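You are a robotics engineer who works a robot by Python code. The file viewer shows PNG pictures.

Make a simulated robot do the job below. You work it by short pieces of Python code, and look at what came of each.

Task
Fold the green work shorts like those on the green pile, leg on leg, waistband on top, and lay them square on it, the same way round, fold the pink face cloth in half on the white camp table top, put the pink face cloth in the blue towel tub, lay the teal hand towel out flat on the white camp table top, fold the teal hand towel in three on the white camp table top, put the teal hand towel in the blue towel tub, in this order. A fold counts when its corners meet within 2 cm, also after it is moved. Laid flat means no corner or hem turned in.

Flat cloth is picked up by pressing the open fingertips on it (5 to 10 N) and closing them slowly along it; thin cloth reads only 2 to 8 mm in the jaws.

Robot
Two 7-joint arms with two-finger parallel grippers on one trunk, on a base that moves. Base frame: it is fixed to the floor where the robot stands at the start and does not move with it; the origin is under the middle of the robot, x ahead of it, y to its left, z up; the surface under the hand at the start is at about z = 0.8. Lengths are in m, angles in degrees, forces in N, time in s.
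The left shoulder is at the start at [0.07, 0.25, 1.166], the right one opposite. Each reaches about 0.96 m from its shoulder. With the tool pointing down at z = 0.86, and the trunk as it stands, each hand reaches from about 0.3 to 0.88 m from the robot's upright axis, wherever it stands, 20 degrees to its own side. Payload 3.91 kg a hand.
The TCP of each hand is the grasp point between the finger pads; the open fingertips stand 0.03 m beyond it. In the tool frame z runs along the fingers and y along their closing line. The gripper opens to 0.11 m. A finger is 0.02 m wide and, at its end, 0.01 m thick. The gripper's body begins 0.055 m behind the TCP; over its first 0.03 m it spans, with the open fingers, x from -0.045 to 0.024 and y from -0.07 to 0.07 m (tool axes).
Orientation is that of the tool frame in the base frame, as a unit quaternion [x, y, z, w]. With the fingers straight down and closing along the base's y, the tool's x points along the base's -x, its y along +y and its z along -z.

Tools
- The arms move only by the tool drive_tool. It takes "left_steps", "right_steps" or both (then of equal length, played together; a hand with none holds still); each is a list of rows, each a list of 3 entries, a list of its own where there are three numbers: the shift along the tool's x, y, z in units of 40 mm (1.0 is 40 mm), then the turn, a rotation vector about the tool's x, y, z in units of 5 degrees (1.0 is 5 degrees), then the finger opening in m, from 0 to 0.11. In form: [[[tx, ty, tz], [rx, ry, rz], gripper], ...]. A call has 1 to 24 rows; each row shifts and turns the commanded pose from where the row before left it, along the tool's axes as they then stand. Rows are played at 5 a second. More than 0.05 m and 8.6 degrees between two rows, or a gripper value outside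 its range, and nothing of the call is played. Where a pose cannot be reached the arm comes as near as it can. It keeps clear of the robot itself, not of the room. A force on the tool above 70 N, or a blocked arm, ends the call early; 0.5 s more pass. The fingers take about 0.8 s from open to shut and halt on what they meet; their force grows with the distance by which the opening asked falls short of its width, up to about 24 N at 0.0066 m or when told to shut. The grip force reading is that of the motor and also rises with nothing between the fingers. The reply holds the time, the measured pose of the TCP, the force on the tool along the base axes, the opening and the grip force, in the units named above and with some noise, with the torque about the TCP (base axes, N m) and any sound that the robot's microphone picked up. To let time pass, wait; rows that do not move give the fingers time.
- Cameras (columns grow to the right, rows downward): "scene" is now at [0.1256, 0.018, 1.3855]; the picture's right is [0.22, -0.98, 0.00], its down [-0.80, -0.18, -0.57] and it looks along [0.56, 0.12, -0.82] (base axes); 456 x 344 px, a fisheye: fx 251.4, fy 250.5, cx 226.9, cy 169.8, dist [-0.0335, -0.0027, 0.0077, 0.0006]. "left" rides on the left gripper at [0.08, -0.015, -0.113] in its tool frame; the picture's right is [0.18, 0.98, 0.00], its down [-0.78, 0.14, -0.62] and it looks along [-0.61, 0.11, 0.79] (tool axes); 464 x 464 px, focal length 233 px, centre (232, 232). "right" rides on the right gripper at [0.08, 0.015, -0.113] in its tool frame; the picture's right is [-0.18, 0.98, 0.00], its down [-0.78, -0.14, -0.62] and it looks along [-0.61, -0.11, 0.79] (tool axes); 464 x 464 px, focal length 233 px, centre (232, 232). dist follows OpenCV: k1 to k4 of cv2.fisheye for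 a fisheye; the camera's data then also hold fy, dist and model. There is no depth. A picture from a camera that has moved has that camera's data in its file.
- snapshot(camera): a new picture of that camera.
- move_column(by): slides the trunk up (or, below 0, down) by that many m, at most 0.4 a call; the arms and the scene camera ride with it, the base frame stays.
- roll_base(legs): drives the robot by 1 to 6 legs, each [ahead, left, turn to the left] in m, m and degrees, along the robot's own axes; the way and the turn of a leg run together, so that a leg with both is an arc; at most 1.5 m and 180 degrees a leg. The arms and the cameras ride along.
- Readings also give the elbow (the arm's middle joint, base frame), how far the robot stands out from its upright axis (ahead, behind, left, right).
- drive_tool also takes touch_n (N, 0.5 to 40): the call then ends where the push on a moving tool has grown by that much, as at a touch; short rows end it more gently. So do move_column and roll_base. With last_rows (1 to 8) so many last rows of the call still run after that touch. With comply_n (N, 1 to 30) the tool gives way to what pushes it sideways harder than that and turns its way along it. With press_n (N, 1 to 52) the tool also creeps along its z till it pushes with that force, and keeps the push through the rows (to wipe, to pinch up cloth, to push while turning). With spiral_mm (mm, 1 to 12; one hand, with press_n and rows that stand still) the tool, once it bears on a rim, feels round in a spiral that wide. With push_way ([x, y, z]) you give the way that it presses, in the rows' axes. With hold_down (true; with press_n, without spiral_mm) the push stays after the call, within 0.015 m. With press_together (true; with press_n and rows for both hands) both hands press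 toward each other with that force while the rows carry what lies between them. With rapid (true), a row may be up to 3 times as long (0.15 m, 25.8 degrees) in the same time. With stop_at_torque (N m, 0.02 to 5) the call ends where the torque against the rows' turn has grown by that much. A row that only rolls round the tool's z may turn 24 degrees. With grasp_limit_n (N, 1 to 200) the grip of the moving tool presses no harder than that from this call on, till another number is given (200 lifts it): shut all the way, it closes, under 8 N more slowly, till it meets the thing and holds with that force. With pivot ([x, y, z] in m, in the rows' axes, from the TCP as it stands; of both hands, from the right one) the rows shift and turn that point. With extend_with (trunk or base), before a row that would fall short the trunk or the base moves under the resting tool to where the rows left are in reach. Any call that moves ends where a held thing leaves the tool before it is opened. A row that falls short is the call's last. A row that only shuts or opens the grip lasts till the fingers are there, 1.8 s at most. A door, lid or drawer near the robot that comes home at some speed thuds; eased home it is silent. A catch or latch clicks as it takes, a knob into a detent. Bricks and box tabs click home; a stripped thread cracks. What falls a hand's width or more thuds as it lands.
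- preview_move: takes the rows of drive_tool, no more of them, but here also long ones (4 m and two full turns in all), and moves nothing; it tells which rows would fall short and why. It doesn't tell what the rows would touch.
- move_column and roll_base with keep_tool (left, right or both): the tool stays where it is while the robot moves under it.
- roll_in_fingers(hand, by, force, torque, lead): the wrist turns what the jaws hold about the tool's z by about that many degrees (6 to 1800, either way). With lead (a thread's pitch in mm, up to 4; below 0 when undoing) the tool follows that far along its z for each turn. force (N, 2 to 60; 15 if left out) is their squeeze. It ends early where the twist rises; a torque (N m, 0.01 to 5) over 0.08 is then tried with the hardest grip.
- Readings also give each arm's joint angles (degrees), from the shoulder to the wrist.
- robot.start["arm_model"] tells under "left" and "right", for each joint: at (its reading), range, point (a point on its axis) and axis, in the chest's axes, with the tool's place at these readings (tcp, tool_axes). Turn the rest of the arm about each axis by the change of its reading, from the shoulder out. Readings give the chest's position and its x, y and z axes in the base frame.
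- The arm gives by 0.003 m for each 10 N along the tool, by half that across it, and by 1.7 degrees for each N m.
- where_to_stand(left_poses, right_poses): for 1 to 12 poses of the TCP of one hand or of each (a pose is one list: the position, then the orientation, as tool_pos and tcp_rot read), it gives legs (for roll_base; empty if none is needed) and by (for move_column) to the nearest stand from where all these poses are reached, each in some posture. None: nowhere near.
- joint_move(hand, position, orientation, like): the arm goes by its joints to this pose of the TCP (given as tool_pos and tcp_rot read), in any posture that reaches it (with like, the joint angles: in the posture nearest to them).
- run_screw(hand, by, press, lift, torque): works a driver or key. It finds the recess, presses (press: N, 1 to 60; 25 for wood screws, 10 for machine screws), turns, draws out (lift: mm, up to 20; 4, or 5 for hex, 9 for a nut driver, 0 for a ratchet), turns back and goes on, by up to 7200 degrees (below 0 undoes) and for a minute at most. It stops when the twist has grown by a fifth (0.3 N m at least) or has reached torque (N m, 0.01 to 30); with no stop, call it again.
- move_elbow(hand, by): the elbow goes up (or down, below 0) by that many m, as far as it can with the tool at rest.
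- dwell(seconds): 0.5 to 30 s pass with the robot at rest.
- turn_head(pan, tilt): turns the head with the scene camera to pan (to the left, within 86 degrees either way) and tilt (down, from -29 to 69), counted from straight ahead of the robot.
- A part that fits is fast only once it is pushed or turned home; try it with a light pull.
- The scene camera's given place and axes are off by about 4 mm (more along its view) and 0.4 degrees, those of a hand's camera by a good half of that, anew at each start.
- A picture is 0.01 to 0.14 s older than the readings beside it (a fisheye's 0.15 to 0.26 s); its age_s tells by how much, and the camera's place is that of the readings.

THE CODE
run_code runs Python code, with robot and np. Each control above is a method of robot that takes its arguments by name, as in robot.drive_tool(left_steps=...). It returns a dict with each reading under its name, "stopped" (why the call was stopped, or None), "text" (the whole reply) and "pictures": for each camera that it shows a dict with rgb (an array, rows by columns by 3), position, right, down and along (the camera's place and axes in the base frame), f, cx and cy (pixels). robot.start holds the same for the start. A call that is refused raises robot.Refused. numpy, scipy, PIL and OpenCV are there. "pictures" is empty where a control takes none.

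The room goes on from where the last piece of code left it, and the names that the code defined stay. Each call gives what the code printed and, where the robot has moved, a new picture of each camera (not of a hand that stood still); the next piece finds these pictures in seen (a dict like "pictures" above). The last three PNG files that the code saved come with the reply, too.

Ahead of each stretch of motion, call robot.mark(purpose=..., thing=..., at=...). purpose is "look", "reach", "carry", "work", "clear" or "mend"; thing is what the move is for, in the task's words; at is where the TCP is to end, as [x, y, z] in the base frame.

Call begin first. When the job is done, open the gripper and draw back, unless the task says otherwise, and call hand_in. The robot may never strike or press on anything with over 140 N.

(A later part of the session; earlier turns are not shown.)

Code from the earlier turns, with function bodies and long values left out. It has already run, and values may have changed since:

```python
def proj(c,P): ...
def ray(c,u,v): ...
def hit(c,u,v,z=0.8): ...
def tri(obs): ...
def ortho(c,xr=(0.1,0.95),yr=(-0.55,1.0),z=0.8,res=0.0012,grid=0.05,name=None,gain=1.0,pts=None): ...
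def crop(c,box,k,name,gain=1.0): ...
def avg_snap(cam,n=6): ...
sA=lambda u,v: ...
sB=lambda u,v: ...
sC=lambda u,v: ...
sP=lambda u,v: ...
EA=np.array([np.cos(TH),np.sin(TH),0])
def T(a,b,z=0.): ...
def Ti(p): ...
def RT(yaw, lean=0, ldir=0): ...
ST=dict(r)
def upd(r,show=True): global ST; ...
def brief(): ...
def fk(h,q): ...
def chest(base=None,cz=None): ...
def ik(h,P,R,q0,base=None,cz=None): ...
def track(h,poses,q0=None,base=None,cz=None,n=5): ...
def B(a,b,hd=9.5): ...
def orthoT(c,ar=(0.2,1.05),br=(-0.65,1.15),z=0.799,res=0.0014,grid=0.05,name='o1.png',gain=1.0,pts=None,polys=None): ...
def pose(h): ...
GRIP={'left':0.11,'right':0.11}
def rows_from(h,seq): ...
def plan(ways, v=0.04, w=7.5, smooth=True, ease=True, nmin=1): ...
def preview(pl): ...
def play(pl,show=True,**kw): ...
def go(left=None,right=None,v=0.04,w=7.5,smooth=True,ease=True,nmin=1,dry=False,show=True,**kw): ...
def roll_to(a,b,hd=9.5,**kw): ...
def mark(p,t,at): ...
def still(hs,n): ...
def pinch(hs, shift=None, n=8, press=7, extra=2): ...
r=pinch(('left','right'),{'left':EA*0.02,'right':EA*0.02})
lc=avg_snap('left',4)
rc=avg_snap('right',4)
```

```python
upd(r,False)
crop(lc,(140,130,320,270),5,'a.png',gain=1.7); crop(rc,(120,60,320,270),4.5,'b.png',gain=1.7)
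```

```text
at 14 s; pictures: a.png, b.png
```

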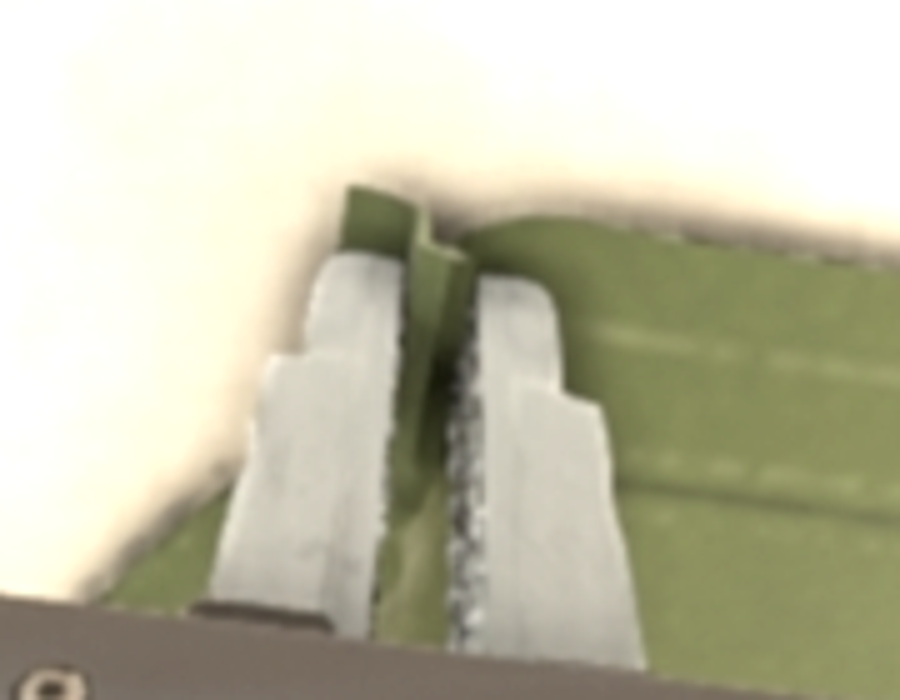

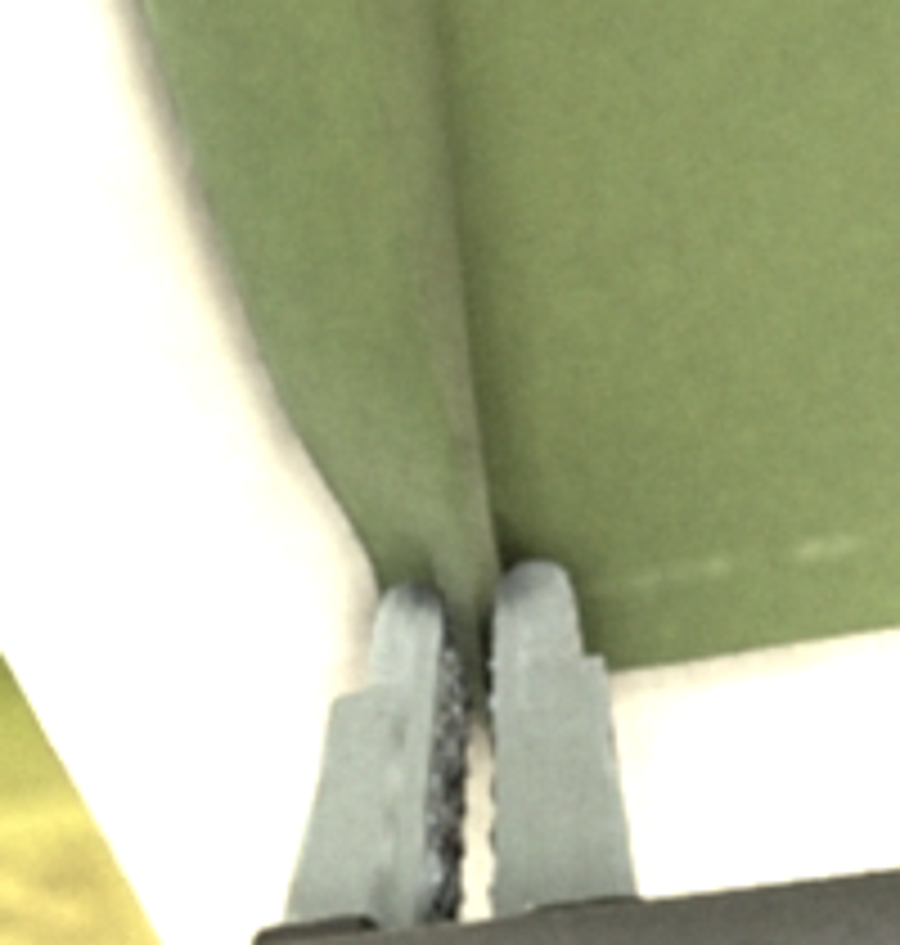

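```python
AC=0.605; tl=AC-0.4577; tr=AC-0.3377
def arc(t,b,ph,k=0.8,da=0,z0=0.834): return T(AC-t*np.cos(np.radians(ph))+da,b,z0+k*t*np.sin(np.radians(ph)))
for roll in (0.10,0.14):
  for lean in (0,20):
    L=[(arc(tl,0.495,p),RT(-90),0) for p in (20,45,70)]+[(arc(tl,0.495,p,da=-roll),RT(-90,lean*(p-110)/65,180),0) for p in (110,135,160,175)]
    Rr=[(arc(tr,0.048,p),RT(-90),0) for p in (20,45,70)]+[(arc(tr,0.048,p,da=-roll),RT(-90,lean*(p-110)/65,180),0) for p in (110,135,160,175)]
    print(roll,lean); go(L,Rr,dry=True)
```

```text
0.1 0
rows 17 left hand would fall short: row 13, 14, 15, 16, 17 (row 13: joint 1, 2 at its end (1 is at the shoulder); short by 0.024 m and 0.0 degrees; another posture of the arm reaches the last pose; with extend_with the robot looks for a place from which the rows are in reach)
0.1 20
rows 17 left hand would fall short: row 12, 13, 14, 15, 16, 17 (row 12: joint 1, 2 at its end (1 is at the shoulder); short by 0.015 m and 2.0 degrees; another posture of the arm reaches the last pose; with extend_with the robot looks for a place from which the rows are in reach)
right hand would fall short: row 16, 17 (row 16: the arm is stretched; short by 0.021 m and 2.0 degrees; no clear posture reaches the last pose from here; it does with the base 0.1 m ahead and 0.0 to the left; it does with the tool turned by [5.0, -30.0, 0.0] degrees about the base axes; with extend_with the robot looks for a place from which the rows are in reach)
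0.14 0
rows 16 left hand would fall short: row 13, 14, 15, 16 (row 13: joint 1, 2 at its end (1 is at the shoulder); short by 0.017 m and 0.0 degrees; another posture of the arm reaches the last pose; with extend_with the robot looks for a place from which the rows are in reach)
0.14 20
rows 16 left hand would fall short: row 12, 13, 14, 15, 16 (row 12: joint 1, 2 at its end (1 is at the shoulder); short by 0.013 m and 2.0 degrees; another posture of the arm reaches the last pose; with extend_with the robot looks for a place from which the rows are in reach)
at 14 s; pictures: scene
```

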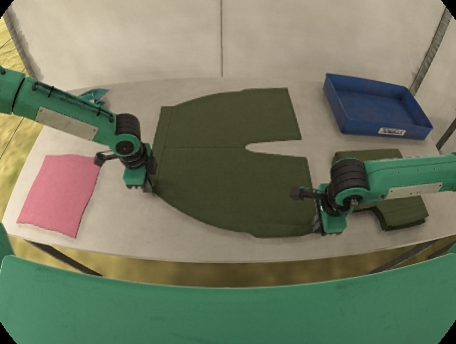

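```python
for a0,b0,hd in [(0.14,0.10,9.5),(0.17,0.12,9.5),(0.18,0.08,9.5),(0.14,0.16,-5),(0.16,0.14,0)]:
    for lean in (0,15):
        base=B(a0,b0,hd); o=[]
        for h,t,b in (('left',tl,0.495),('right',tr,0.048)):
            q=ST[h+'_joint angles']
            for p in (90,110,135,160,175):
                q,e,er=ik(h,arc(t,b,p),RT(-90,lean*max(0,p-110)/65,180),q,base); o.append(round(e,1))
            o.append(np.round(q[:4]))
        print(a0,b0,hd,lean,o)
```

```text
0.14 0.1 9.5 0 [np.float64(0.0), np.float64(0.0), np.float64(0.0), np.float64(0.0), np.float64(0.0), array([-64., 141.,  23.,  89.]), np.float64(0.0), np.float64(0.0), np.float64(0.0), np.float64(0.0), np.float64(0.0), array([  84.,    9., -100.,   55.])]
0.14 0.1 9.5 15 [np.float64(0.0), np.float64(0.0), np.float64(0.0), np.float64(0.0), np.float64(22.4), array([-64., 145.,  21.,  84.]), np.float64(0.0), np.float64(0.0), np.float64(0.0), np.float64(0.0), np.float64(0.0), array([ 81.,   0., -97.,  33.])]
0.17 0.12 9.5 0 [np.float64(0.0), np.float64(0.0), np.float64(0.0), np.float64(0.0), np.float64(0.0), array([-64., 137.,  28.,  96.]), np.float64(0.0), np.float64(0.0), np.float64(0.0), np.float64(0.0), np.float64(0.0), array([  85.,   15., -101.,   66.])]
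0.17 0.12 9.5 15 [np.float64(0.0), np.float64(0.0), np.float64(0.0), np.float64(0.0), np.float64(9.9), array([-64., 145.,  22.,  88.]), np.float64(0.0), np.float64(0.0), np.float64(0.0), np.float64(0.0), np.float64(0.0), array([ 82.,   9., -98.,  49.])]
0.18 0.08 9.5 0 [np.float64(0.0), np.float64(0.0), np.float64(0.0), np.float64(0.0), np.float64(0.0), array([-62., 133.,  25.,  96.]), np.float64(0.0), np.float64(0.0), np.float64(0.0), np.float64(0.0), np.float64(0.0), array([  84.,   11., -101.,   65.])]
0.18 0.08 9.5 15 [np.float64(0.0), np.float64(0.0), np.float64(0.0), np.float64(0.0), np.float64(0.0), array([-64., 144.,  18.,  86.]), np.float64(0.0), np.float64(0.0), np.float64(0.0), np.float64(0.0), np.float64(0.0), array([ 82.,   5., -98.,  49.])]
0.14 0.16 -5 0 [np.float64(0.0), np.float64(0.0), np.float64(0.0), np.float64(0.0), np.float64(0.0), array([-50., 131.,   6., 103.]), np.float64(0.0), np.float64(0.0), np.float64(0.0), np.float64(0.0), np.float64(0.0), array([ 82., -11., -98.,  31.])]
0.14 0.16 -5 15 [np.float64(0.0), np.float64(0.0), np.float64(0.0), np.float64(0.0), np.float64(0.0), array([-57., 132.,  13.,  93.]), np.float64(0.0), np.float64(0.0), np.float64(0.0), np.float64(0.0), np.float64(21.7), array([ 80., -21., -90.,   8.])]
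0.16 0.14 0 0 [np.float64(0.0), np.float64(0.0), np.float64(0.0), np.float64(0.0), np.float64(0.0), array([-54., 133.,  11., 102.]), np.float64(0.0), np.float64(0.0), np.float64(0.0), np.float64(0.0), np.float64(0.0), array([ 83.,   1., -99.,  50.])]
0.16 0.14 0 15 [np.float64(0.0), np.float64(0.0), np.float64(0.0), np.float64(0.0), np.float64(0.0), array([-60., 135.,  17.,  92.]), np.float64(0.0), np.float64(0.0), np.float64(0.0), np.float64(0.0), np.float64(0.0), array([ 81., -12., -98.,  22.])]
at 14 s; pictures: none, as the robot has not moved
```

```python
mark('work','green work shorts',arc(tr,0.048,175))
L=[(arc(tl,0.495,p),RT(-90),0) for p in (20,45,70,92)]
Rr=[(arc(tr,0.048,p),RT(-90),0) for p in (20,45,70,92)]
r=go(L,Rr,v=0.028)
```

```text
t 18.3 stopped None base [-0.0668, 0.2635, 9.4] T [-0.0224  0.2709] chest z 1.1661
  left T [0.6115 0.4951 0.9492] z-ax [ 0. -0. -1.] x-ax [-0.01  1.   -0.  ] F [0.1, -0.4, -0.4] w 0.0086 gf 20.6 q [-65. 146.  49.  93. 111. -64. -42.]
  right T [0.6151 0.048  1.0456] z-ax [ 0. -0. -1.] x-ax [ 0.01  1.   -0.  ] F [-0.1, 0.6, -0.7] w 0.0062 gf 12.4 q [102.  41. -96.  92. -82.  91. -39.]
  >> left joints allow a turn about the tool's z of: [130.0, -210.0] | right joints allow a turn about the tool's z of: [210.0, -130.0]
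at 18 s; pictures: scene, right, left
```

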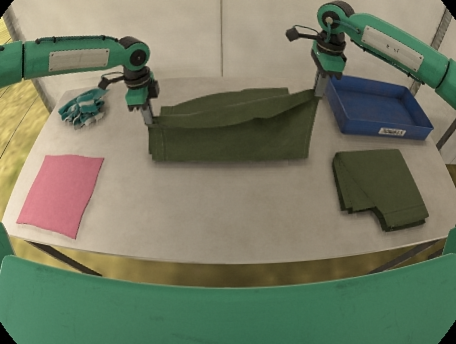

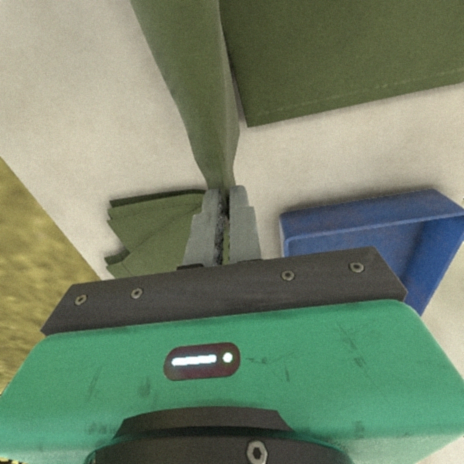

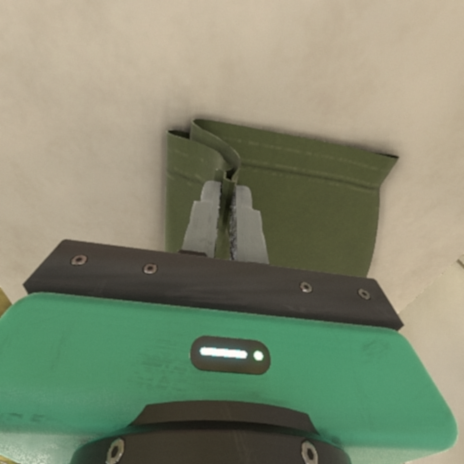

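```python
lc=avg_snap('left',4); crop(lc,(140,100,420,280),4.5,'a.png',gain=1.7)
c=avg_snap('scene',4); crop(c,(130,70,340,180),6,'b.png',gain=1.9)
r=roll_to(0.17,0.12,3,keep_tool='both')
```

```text
t 24.3 stopped None base [0.1445, 0.1445, 3.6] T [0.1664 0.1187] chest z 1.1653
  left T [0.6061 0.499  0.948 ] z-ax [-0.  0. -1.] x-ax [-0.01  1.    0.  ] F [0.6, -0.4, -0.5] w 0.0086 gf 20.6 q [-35.  94.  29. 129.  88. -83. -42.]
  right T [0.6113 0.0511 1.046 ] z-ax [-0. -0. -1.] x-ax [ 0.  1. -0.] F [-0.1, 0.5, -0.6] w 0.0062 gf 12.2 q [104.  24. -94. 116. -77.  87.  -5.]
at 24 s; pictures: scene, right, left, a.png, b.png
```

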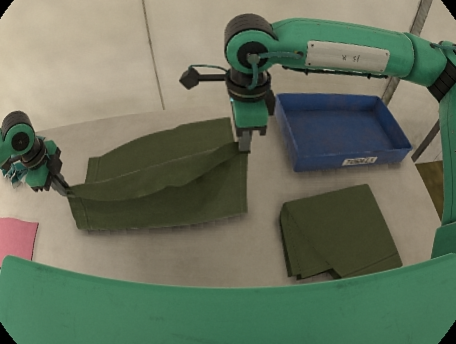

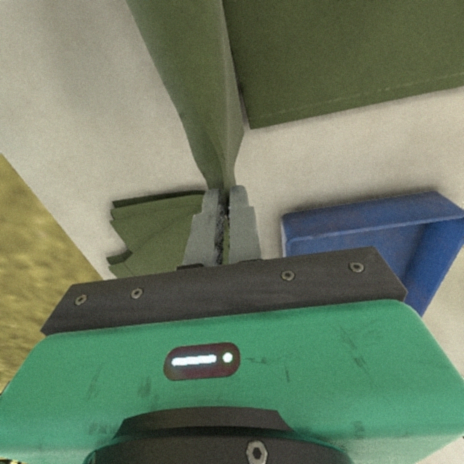

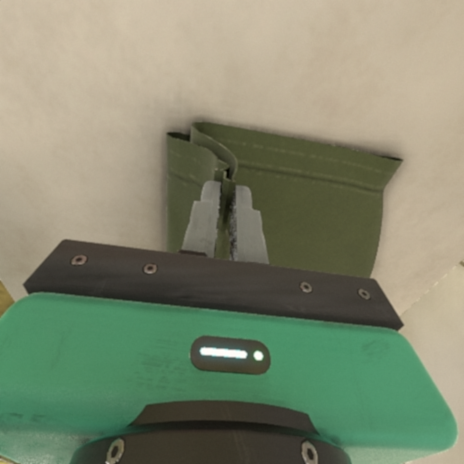

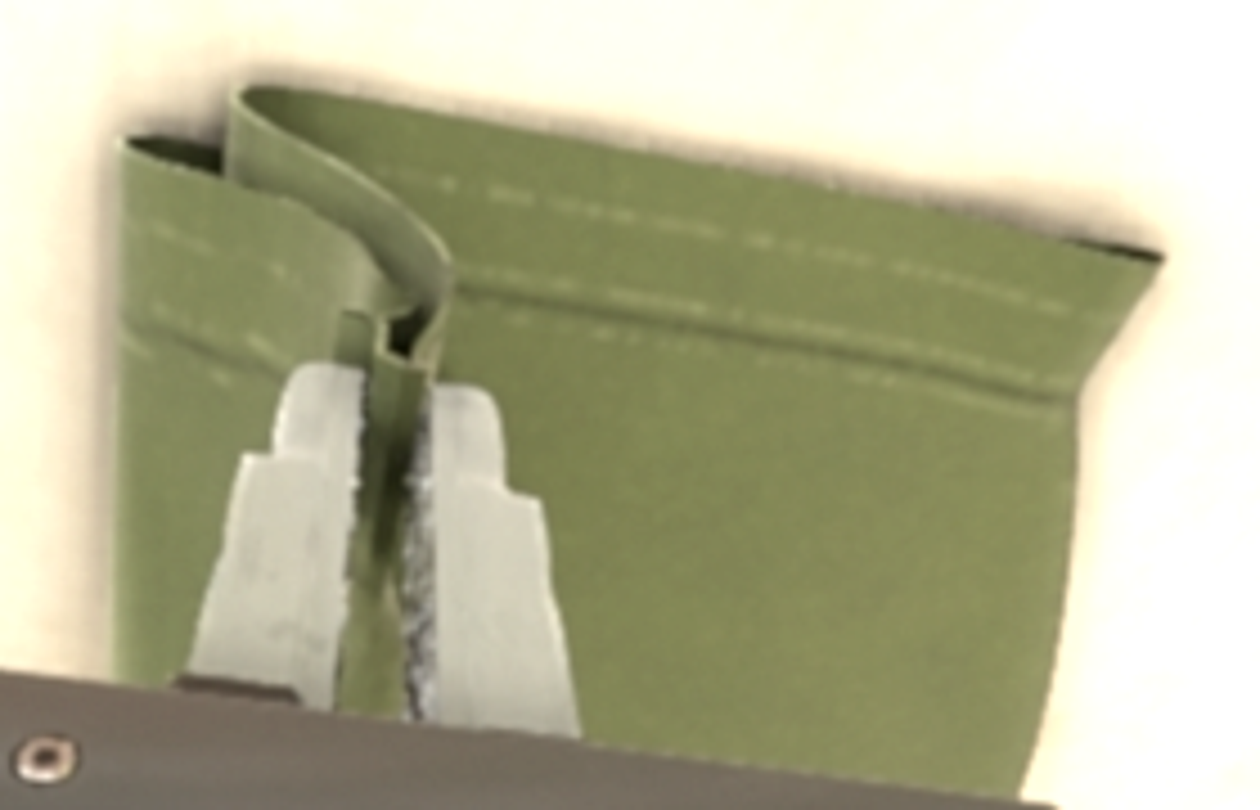

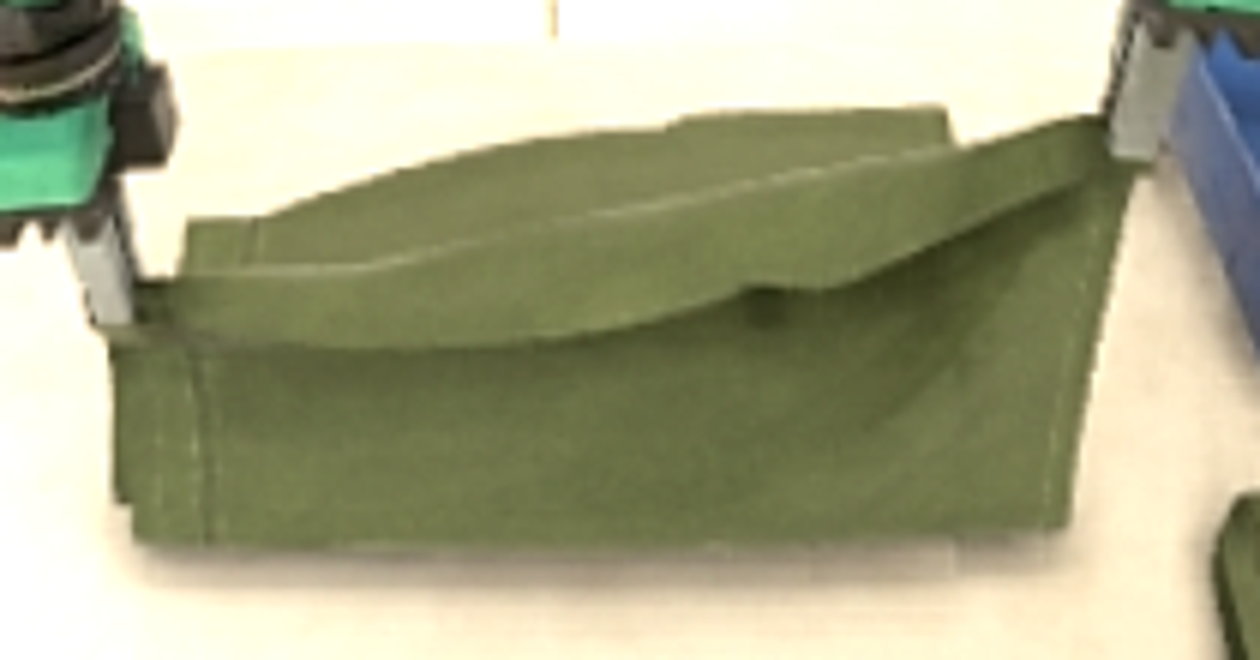

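```python
c=avg_snap('scene',4); lc=avg_snap('left',4); rc=avg_snap('right',4)
_=orthoT(c,ar=(0.5,1.0),br=(-0.1,0.6),z=0.803,res=0.0007,name='o1.png',gain=1.5)
_=orthoT(lc,ar=(0.55,0.9),br=(0.35,0.6),z=0.803,res=0.0004,grid=0.01,name='o2.png',gain=1.3)
_=orthoT(rc,ar=(0.55,1.0),br=(-0.05,0.2),z=0.803,res=0.0005,grid=0.01,name='o3.png',gain=1.3)
for lean in (15,25):
    L=[(T(0.66,0.495,0.935),RT(-90),0),(T(0.715,0.495,0.895),RT(-90,lean*.6,180),0),(T(0.75,0.495,0.82)+0.03*RT(-90,lean,180).apply([0,0,-1]),RT(-90,lean,180),0)]
    Rr=[(T(0.70,0.048,1.02),RT(-90),0),(T(0.80,0.048,0.935),RT(-90,lean*.6,180),0),(T(0.865,0.048,0.82)+0.03*RT(-90,lean,180).apply([0,0,-1]),RT(-90,lean,180),0)]
    go(L,Rr,dry=True,v=0.03)
```

```text
rows 13 every row is in reach
rows 13 right hand would fall short: row 13 (row 13: joint 4 at its end (1 is at the shoulder); short by 0.012 m and 1.0 degrees; the last pose is in reach with the trunk moved by -0.1 m; with extend_with the robot looks for a place from which the rows are in reach)
at 25 s; pictures: scene, o1.png, o2.png, o3.png
```

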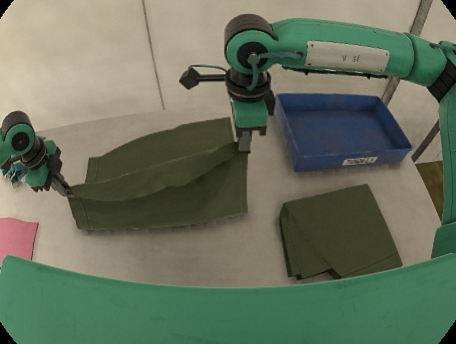

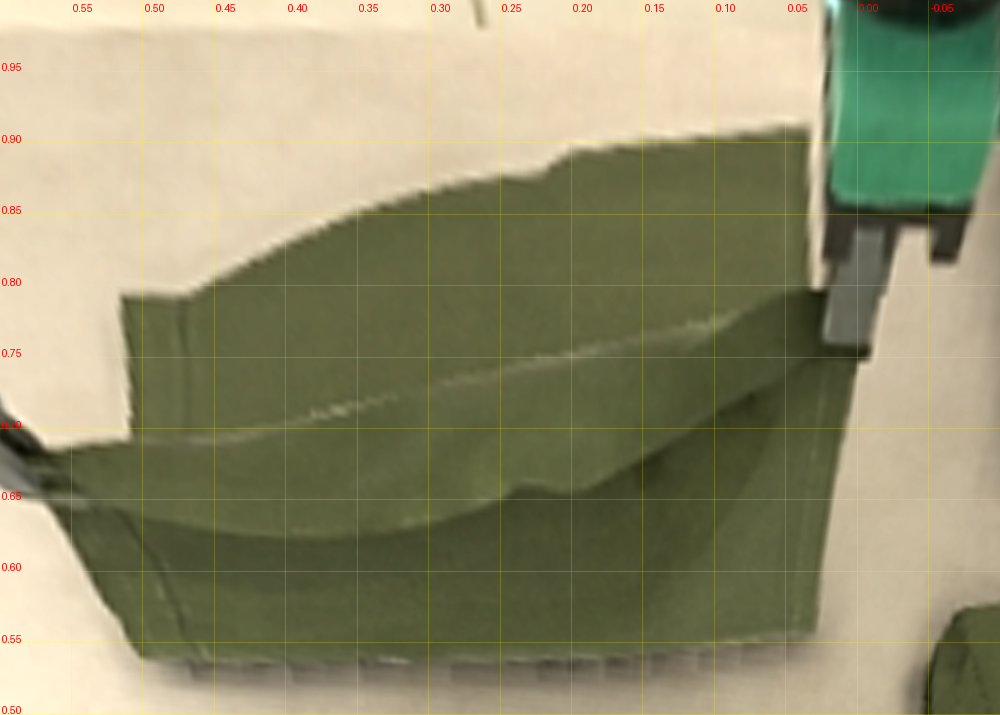

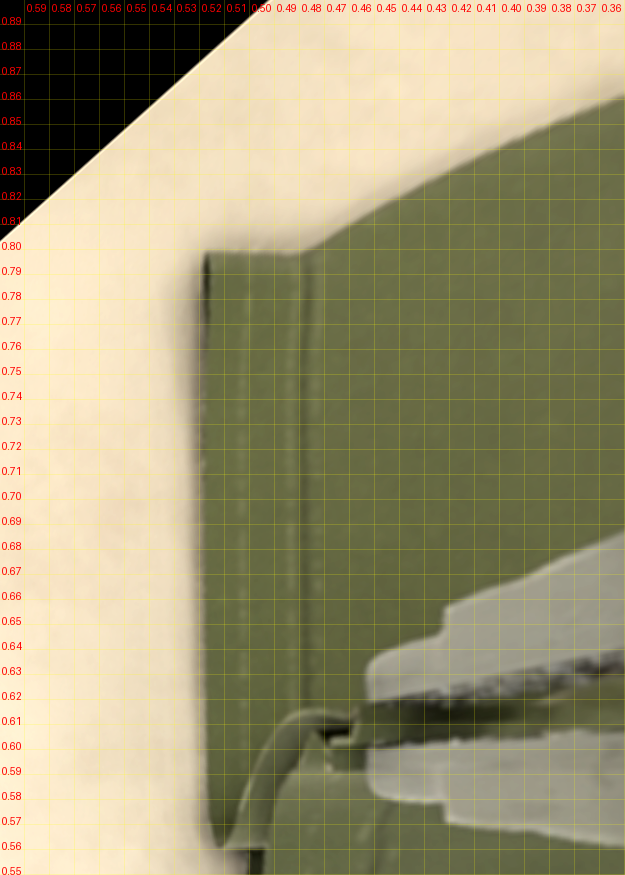

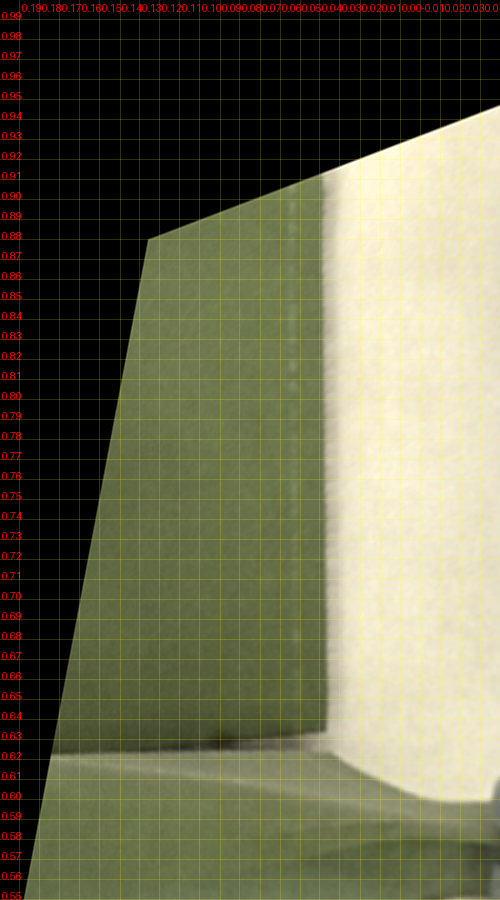

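```python
def tip(a,b,z,R): return T(a,b,z)+0.03*R.apply([0,0,-1])
lean=20; Rl=RT(-90,lean,180)
L=[(T(0.66,0.500,0.935),RT(-90,3,180),0),(T(0.715,0.501,0.895),RT(-90,lean*.6,180),0),(tip(0.743,0.501,0.82,Rl),Rl,0)]
Rr=[(T(0.70,0.053,1.02),RT(-90,3,180),0),(T(0.80,0.055,0.935),RT(-90,lean*.6,180),0),(tip(0.861,0.056,0.82,Rl),Rl,0)]
r=go(L,Rr,v=0.03)
lc=avg_snap('left',3); rc=avg_snap('right',3); c=avg_snap('scene',3)
crop(lc,(100,100,380,280),4,'a.png',gain=1.6)
_=orthoT(c,ar=(0.5,1.0),br=(-0.1,0.6),z=0.806,res=0.0007,name='o1.png',gain=1.5)
```

```text
t 28.2 stopped None base [0.1444, 0.1446, 3.6] T [0.1663 0.1188] chest z 1.1653
  left T [0.7534 0.4997 0.8489] z-ax [-0.34 -0.   -0.94] x-ax [ 0.  1. -0.] F [0.6, -0.7, -0.3] w 0.009 gf 21.4 q [-66. 132.  29.  88. 123. -67. -66.]
  right T [0.8727 0.0554 0.8474] z-ax [-0.34  0.01 -0.94] x-ax [0. 1. 0.] F [-1.2, 1.2, -0.1] w 0.0062 gf 12.5 q [  81.   -8. -100.   25.  -77.   96.  -63.]
  >> left joints allow a turn about the tool's z of: [100.0, -250.0] | right joints allow a turn about the tool's z of: [230.0, -110.0]
at 28 s; pictures: scene, right, left, a.png, o1.png
```

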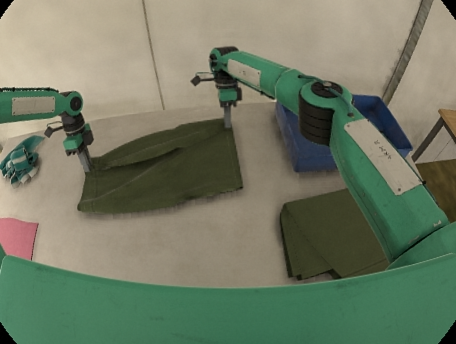

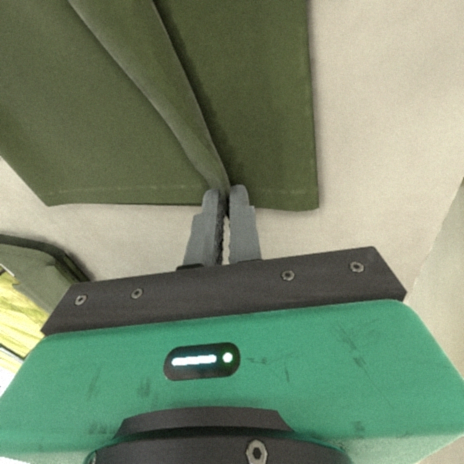

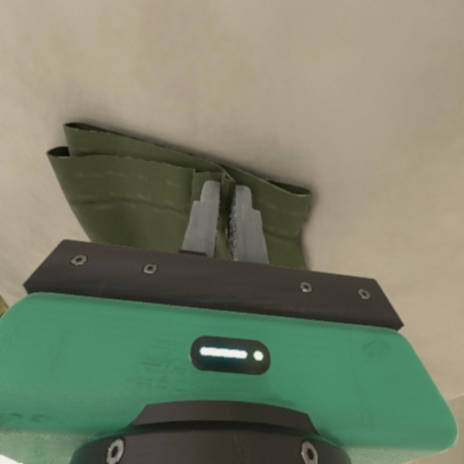

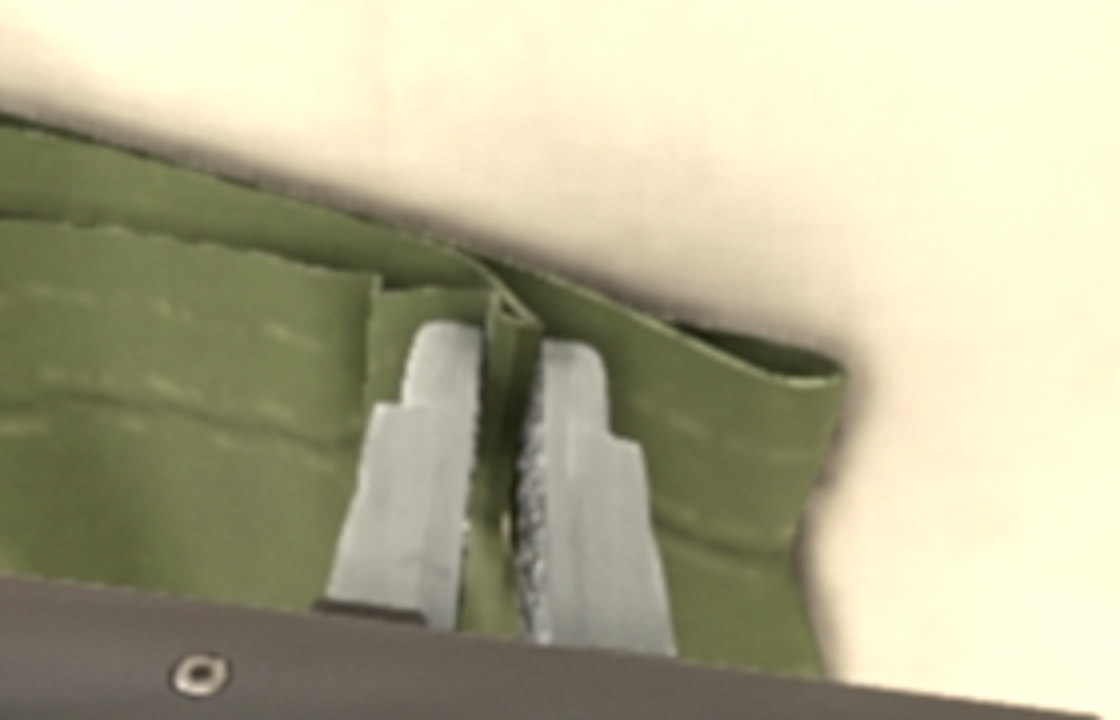

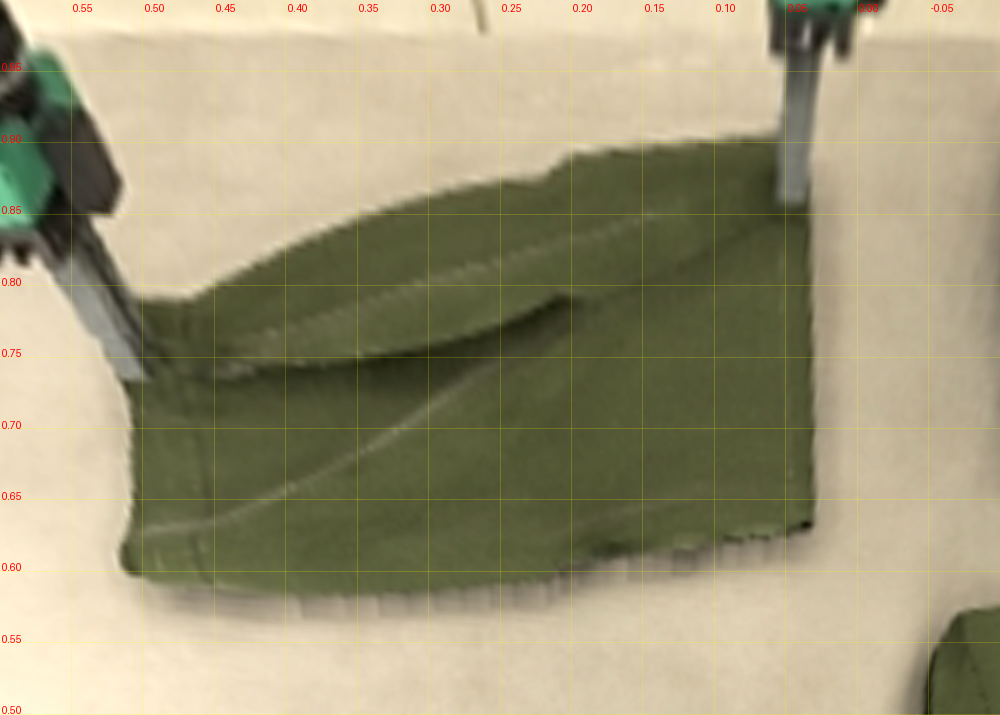

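```python
mark('clear','green work shorts',T(0.89,0.056,0.865))
def rel(a,b): return [(tip(a+0.014,b,0.823,RT(-90,15,180)),RT(-90,15,180),0.03),(tip(a+0.035,b,0.828,RT(-90,6,180)),RT(-90,6,180),0.06)]
r=go(rel(0.743,0.501),rel(0.861,0.056),v=0.012,w=4,ease=False)
lc=avg_snap('left',3); rc=avg_snap('right',3); c=avg_snap('scene',3)
crop(lc,(100,100,380,280),4,'a.png',gain=1.6)
_=orthoT(c,ar=(0.5,1.0),br=(-0.1,0.6),z=0.806,res=0.0007,name='o1.png',gain=1.5)
```

```text
t 30.4 stopped None base [0.1445, 0.1446, 3.6] T [0.1664 0.1188] chest z 1.1653
  left T [0.7805 0.5008 0.8581] z-ax [-0.11  0.   -0.99] x-ax [-0.  1.  0.] F [0.1, 0.3, -0.2] w 0.0601 gf 0.0 q [-62. 130.  27.  92. 114. -56. -61.]
  right T [0.8961 0.0547 0.8582] z-ax [-0.1  -0.01 -1.  ] x-ax [-0.    1.   -0.01] F [0.2, -0.2, 0.1] w 0.0601 gf 0.0 q [  84.   -2. -101.   41.  -82.   83.  -54.]
  >> left joints allow a turn about the tool's z of: [110.0, -240.0] | right joints allow a turn about the tool's z of: [230.0, -110.0]
at 30 s; pictures: scene, right, left, a.png, o1.png
```

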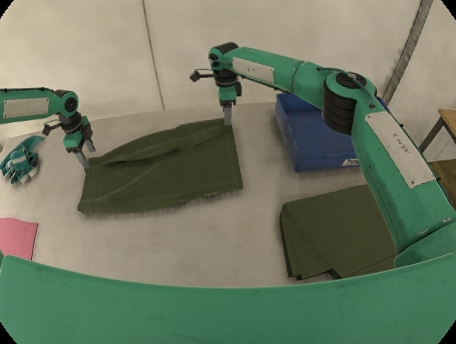

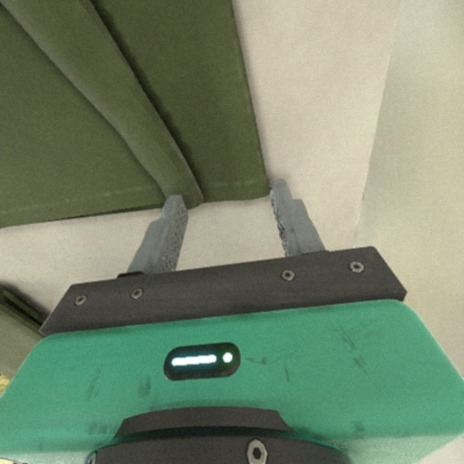

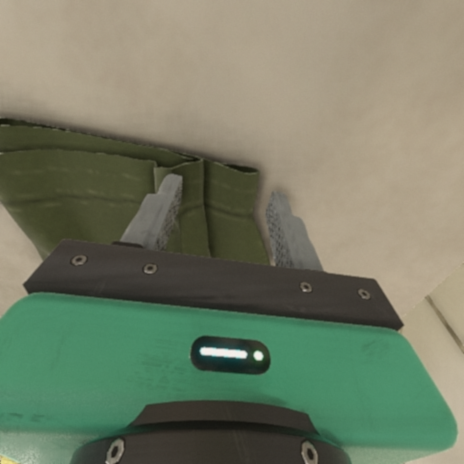

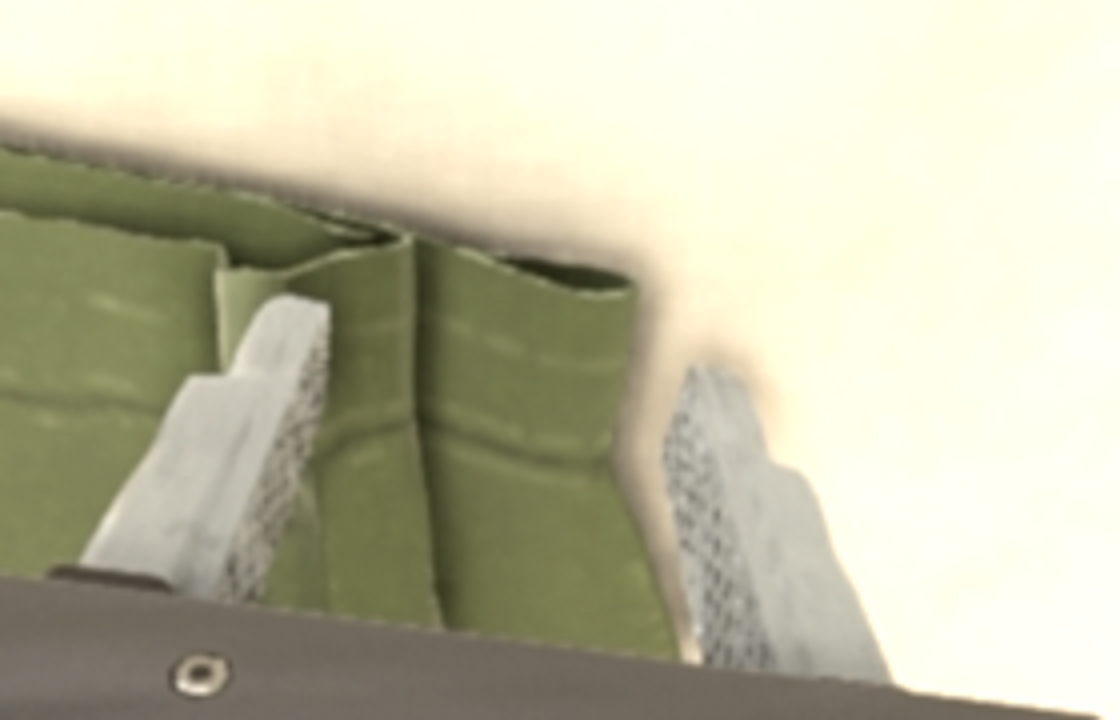

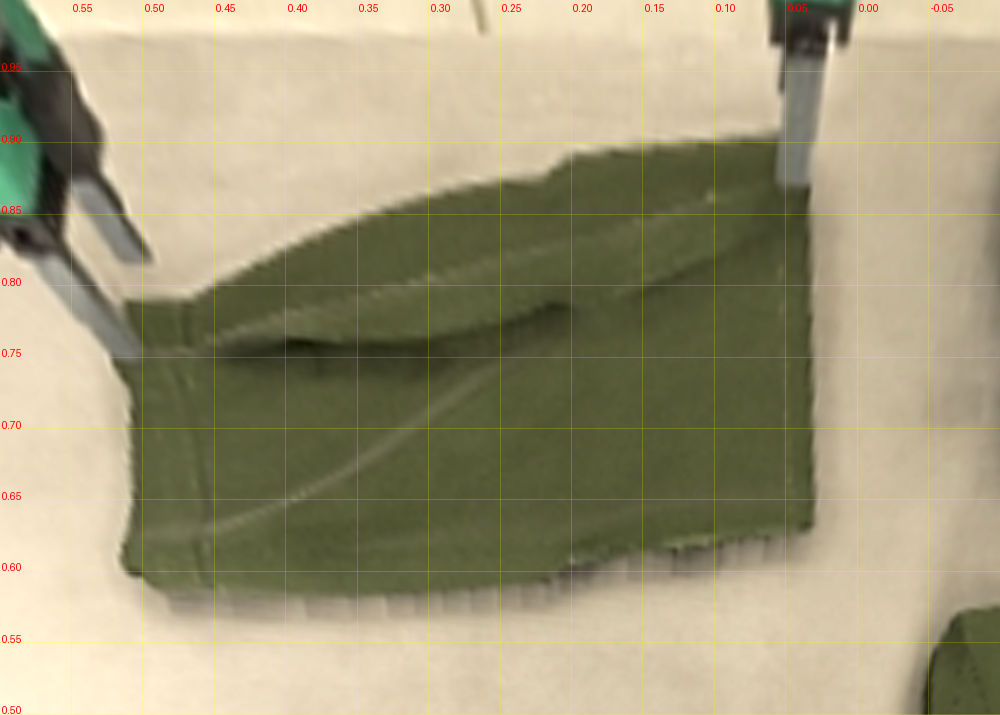

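```python
mark('clear','green work shorts',T(0.90,0.056,0.93))
r=go([(T(0.81,0.501,0.864),RT(-90),0.06),(T(0.825,0.501,0.89),RT(-90),0.06),(T(0.82,0.505,0.93),RT(-90),0.06)],[(T(0.925,0.056,0.864),RT(-90),0.06),(T(0.935,0.056,0.89),RT(-90),0.06),(T(0.92,0.056,0.93),RT(-90),0.06)],v=0.018,ease=False)
lc=avg_snap('left',3); rc=avg_snap('right',3); c=avg_snap('scene',3)
crop(lc,(60,100,340,280),4,'a.png',gain=1.6)
_=orthoT(c,ar=(0.5,1.0),br=(-0.1,0.6),z=0.806,res=0.0007,name='o1.png',gain=1.5)
```

```text
t 32.2 stopped None base [0.1445, 0.1446, 3.6] T [0.1664 0.1188] chest z 1.1653
  left T [0.821  0.5056 0.9296] z-ax [ 0.  0. -1.] x-ax [-0.  1.  0.] F [0.2, -0.1, -0.4] w 0.0601 gf 0.0 q [-55. 130.  30.  90. 114. -60. -62.]
  right T [0.9213 0.0568 0.9304] z-ax [-0.  0. -1.] x-ax [0. 1. 0.] F [0.0, 0.0, 0.0] w 0.0601 gf 0.0 q [  90.   -1. -100.   42.  -83.   84.  -53.]
  >> left joints allow a turn about the tool's z of: [110.0, -250.0] | right joints allow a turn about the tool's z of: [230.0, -110.0]
at 32 s; pictures: scene, right, left, a.png, o1.png
```

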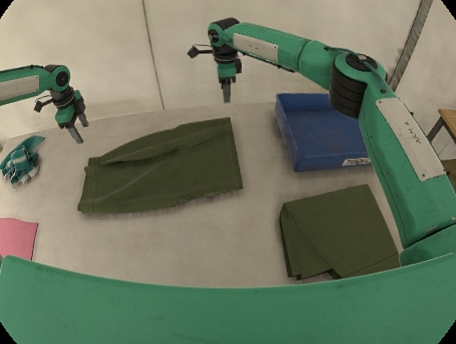

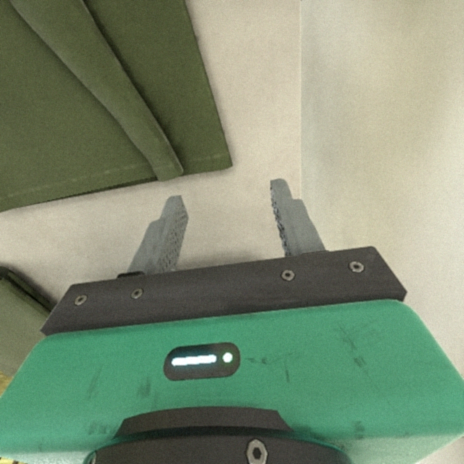

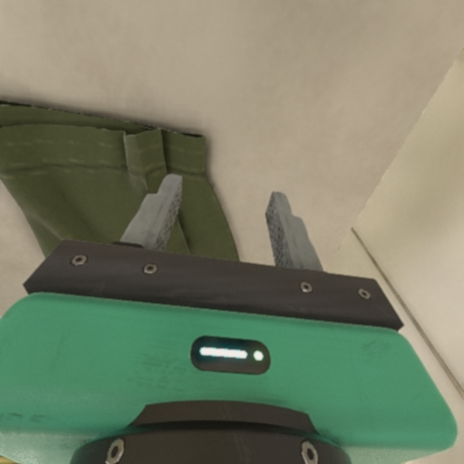

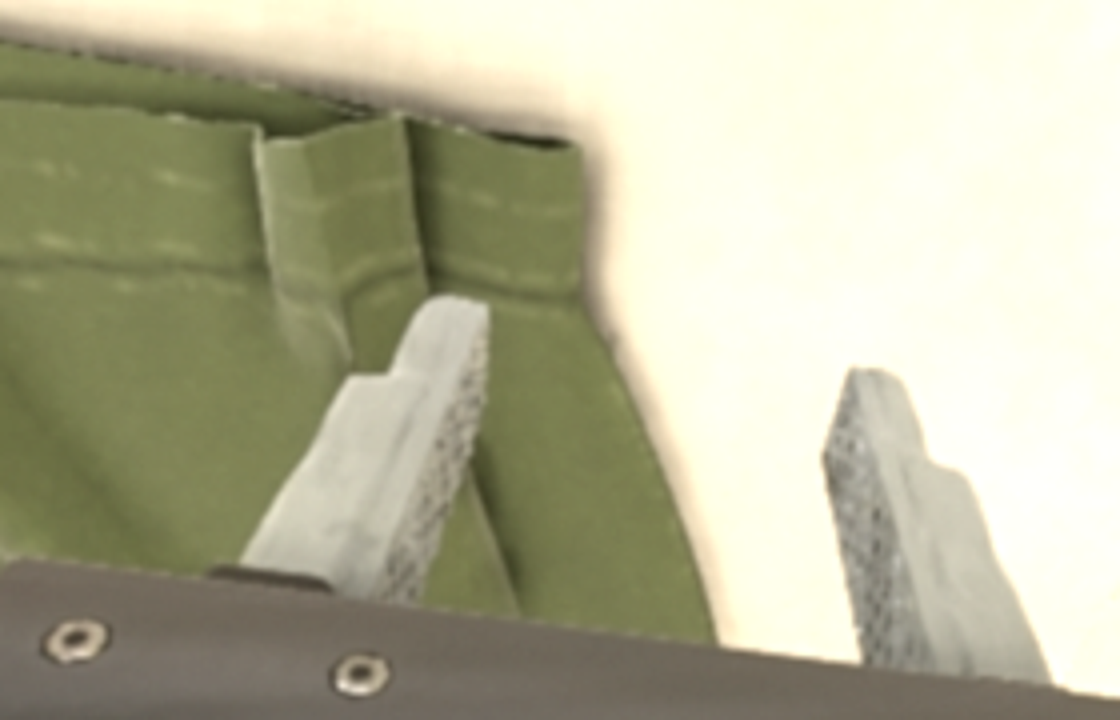

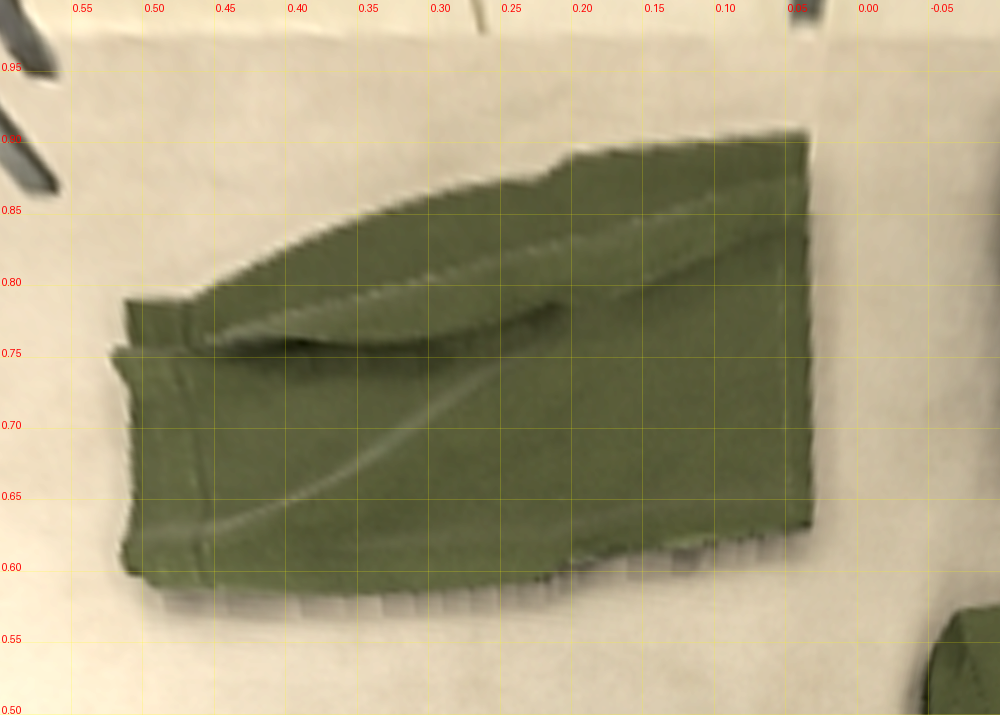

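```python
lc=avg_snap('left',5); rc=avg_snap('right',5); c=avg_snap('scene',5)
crop(c,(70,105,250,225),7,'a.png',gain=2.2)
crop(rc,(0,0,260,220),4.5,'b.png',gain=1.9)
_=orthoT(rc,ar=(0.55,1.0),br=(-0.02,0.3),z=0.812,res=0.0005,grid=0.02,name='o2.png',gain=1.8)
print(Ti(c['position']),Ti(rc['position']),Ti(lc['position']))
```

```text
[0.2958 0.1114 1.3842] [0.9358 0.137  1.0436] [0.8068 0.5853 1.0428]
at 32 s; pictures: a.png, b.png, o2.png
```

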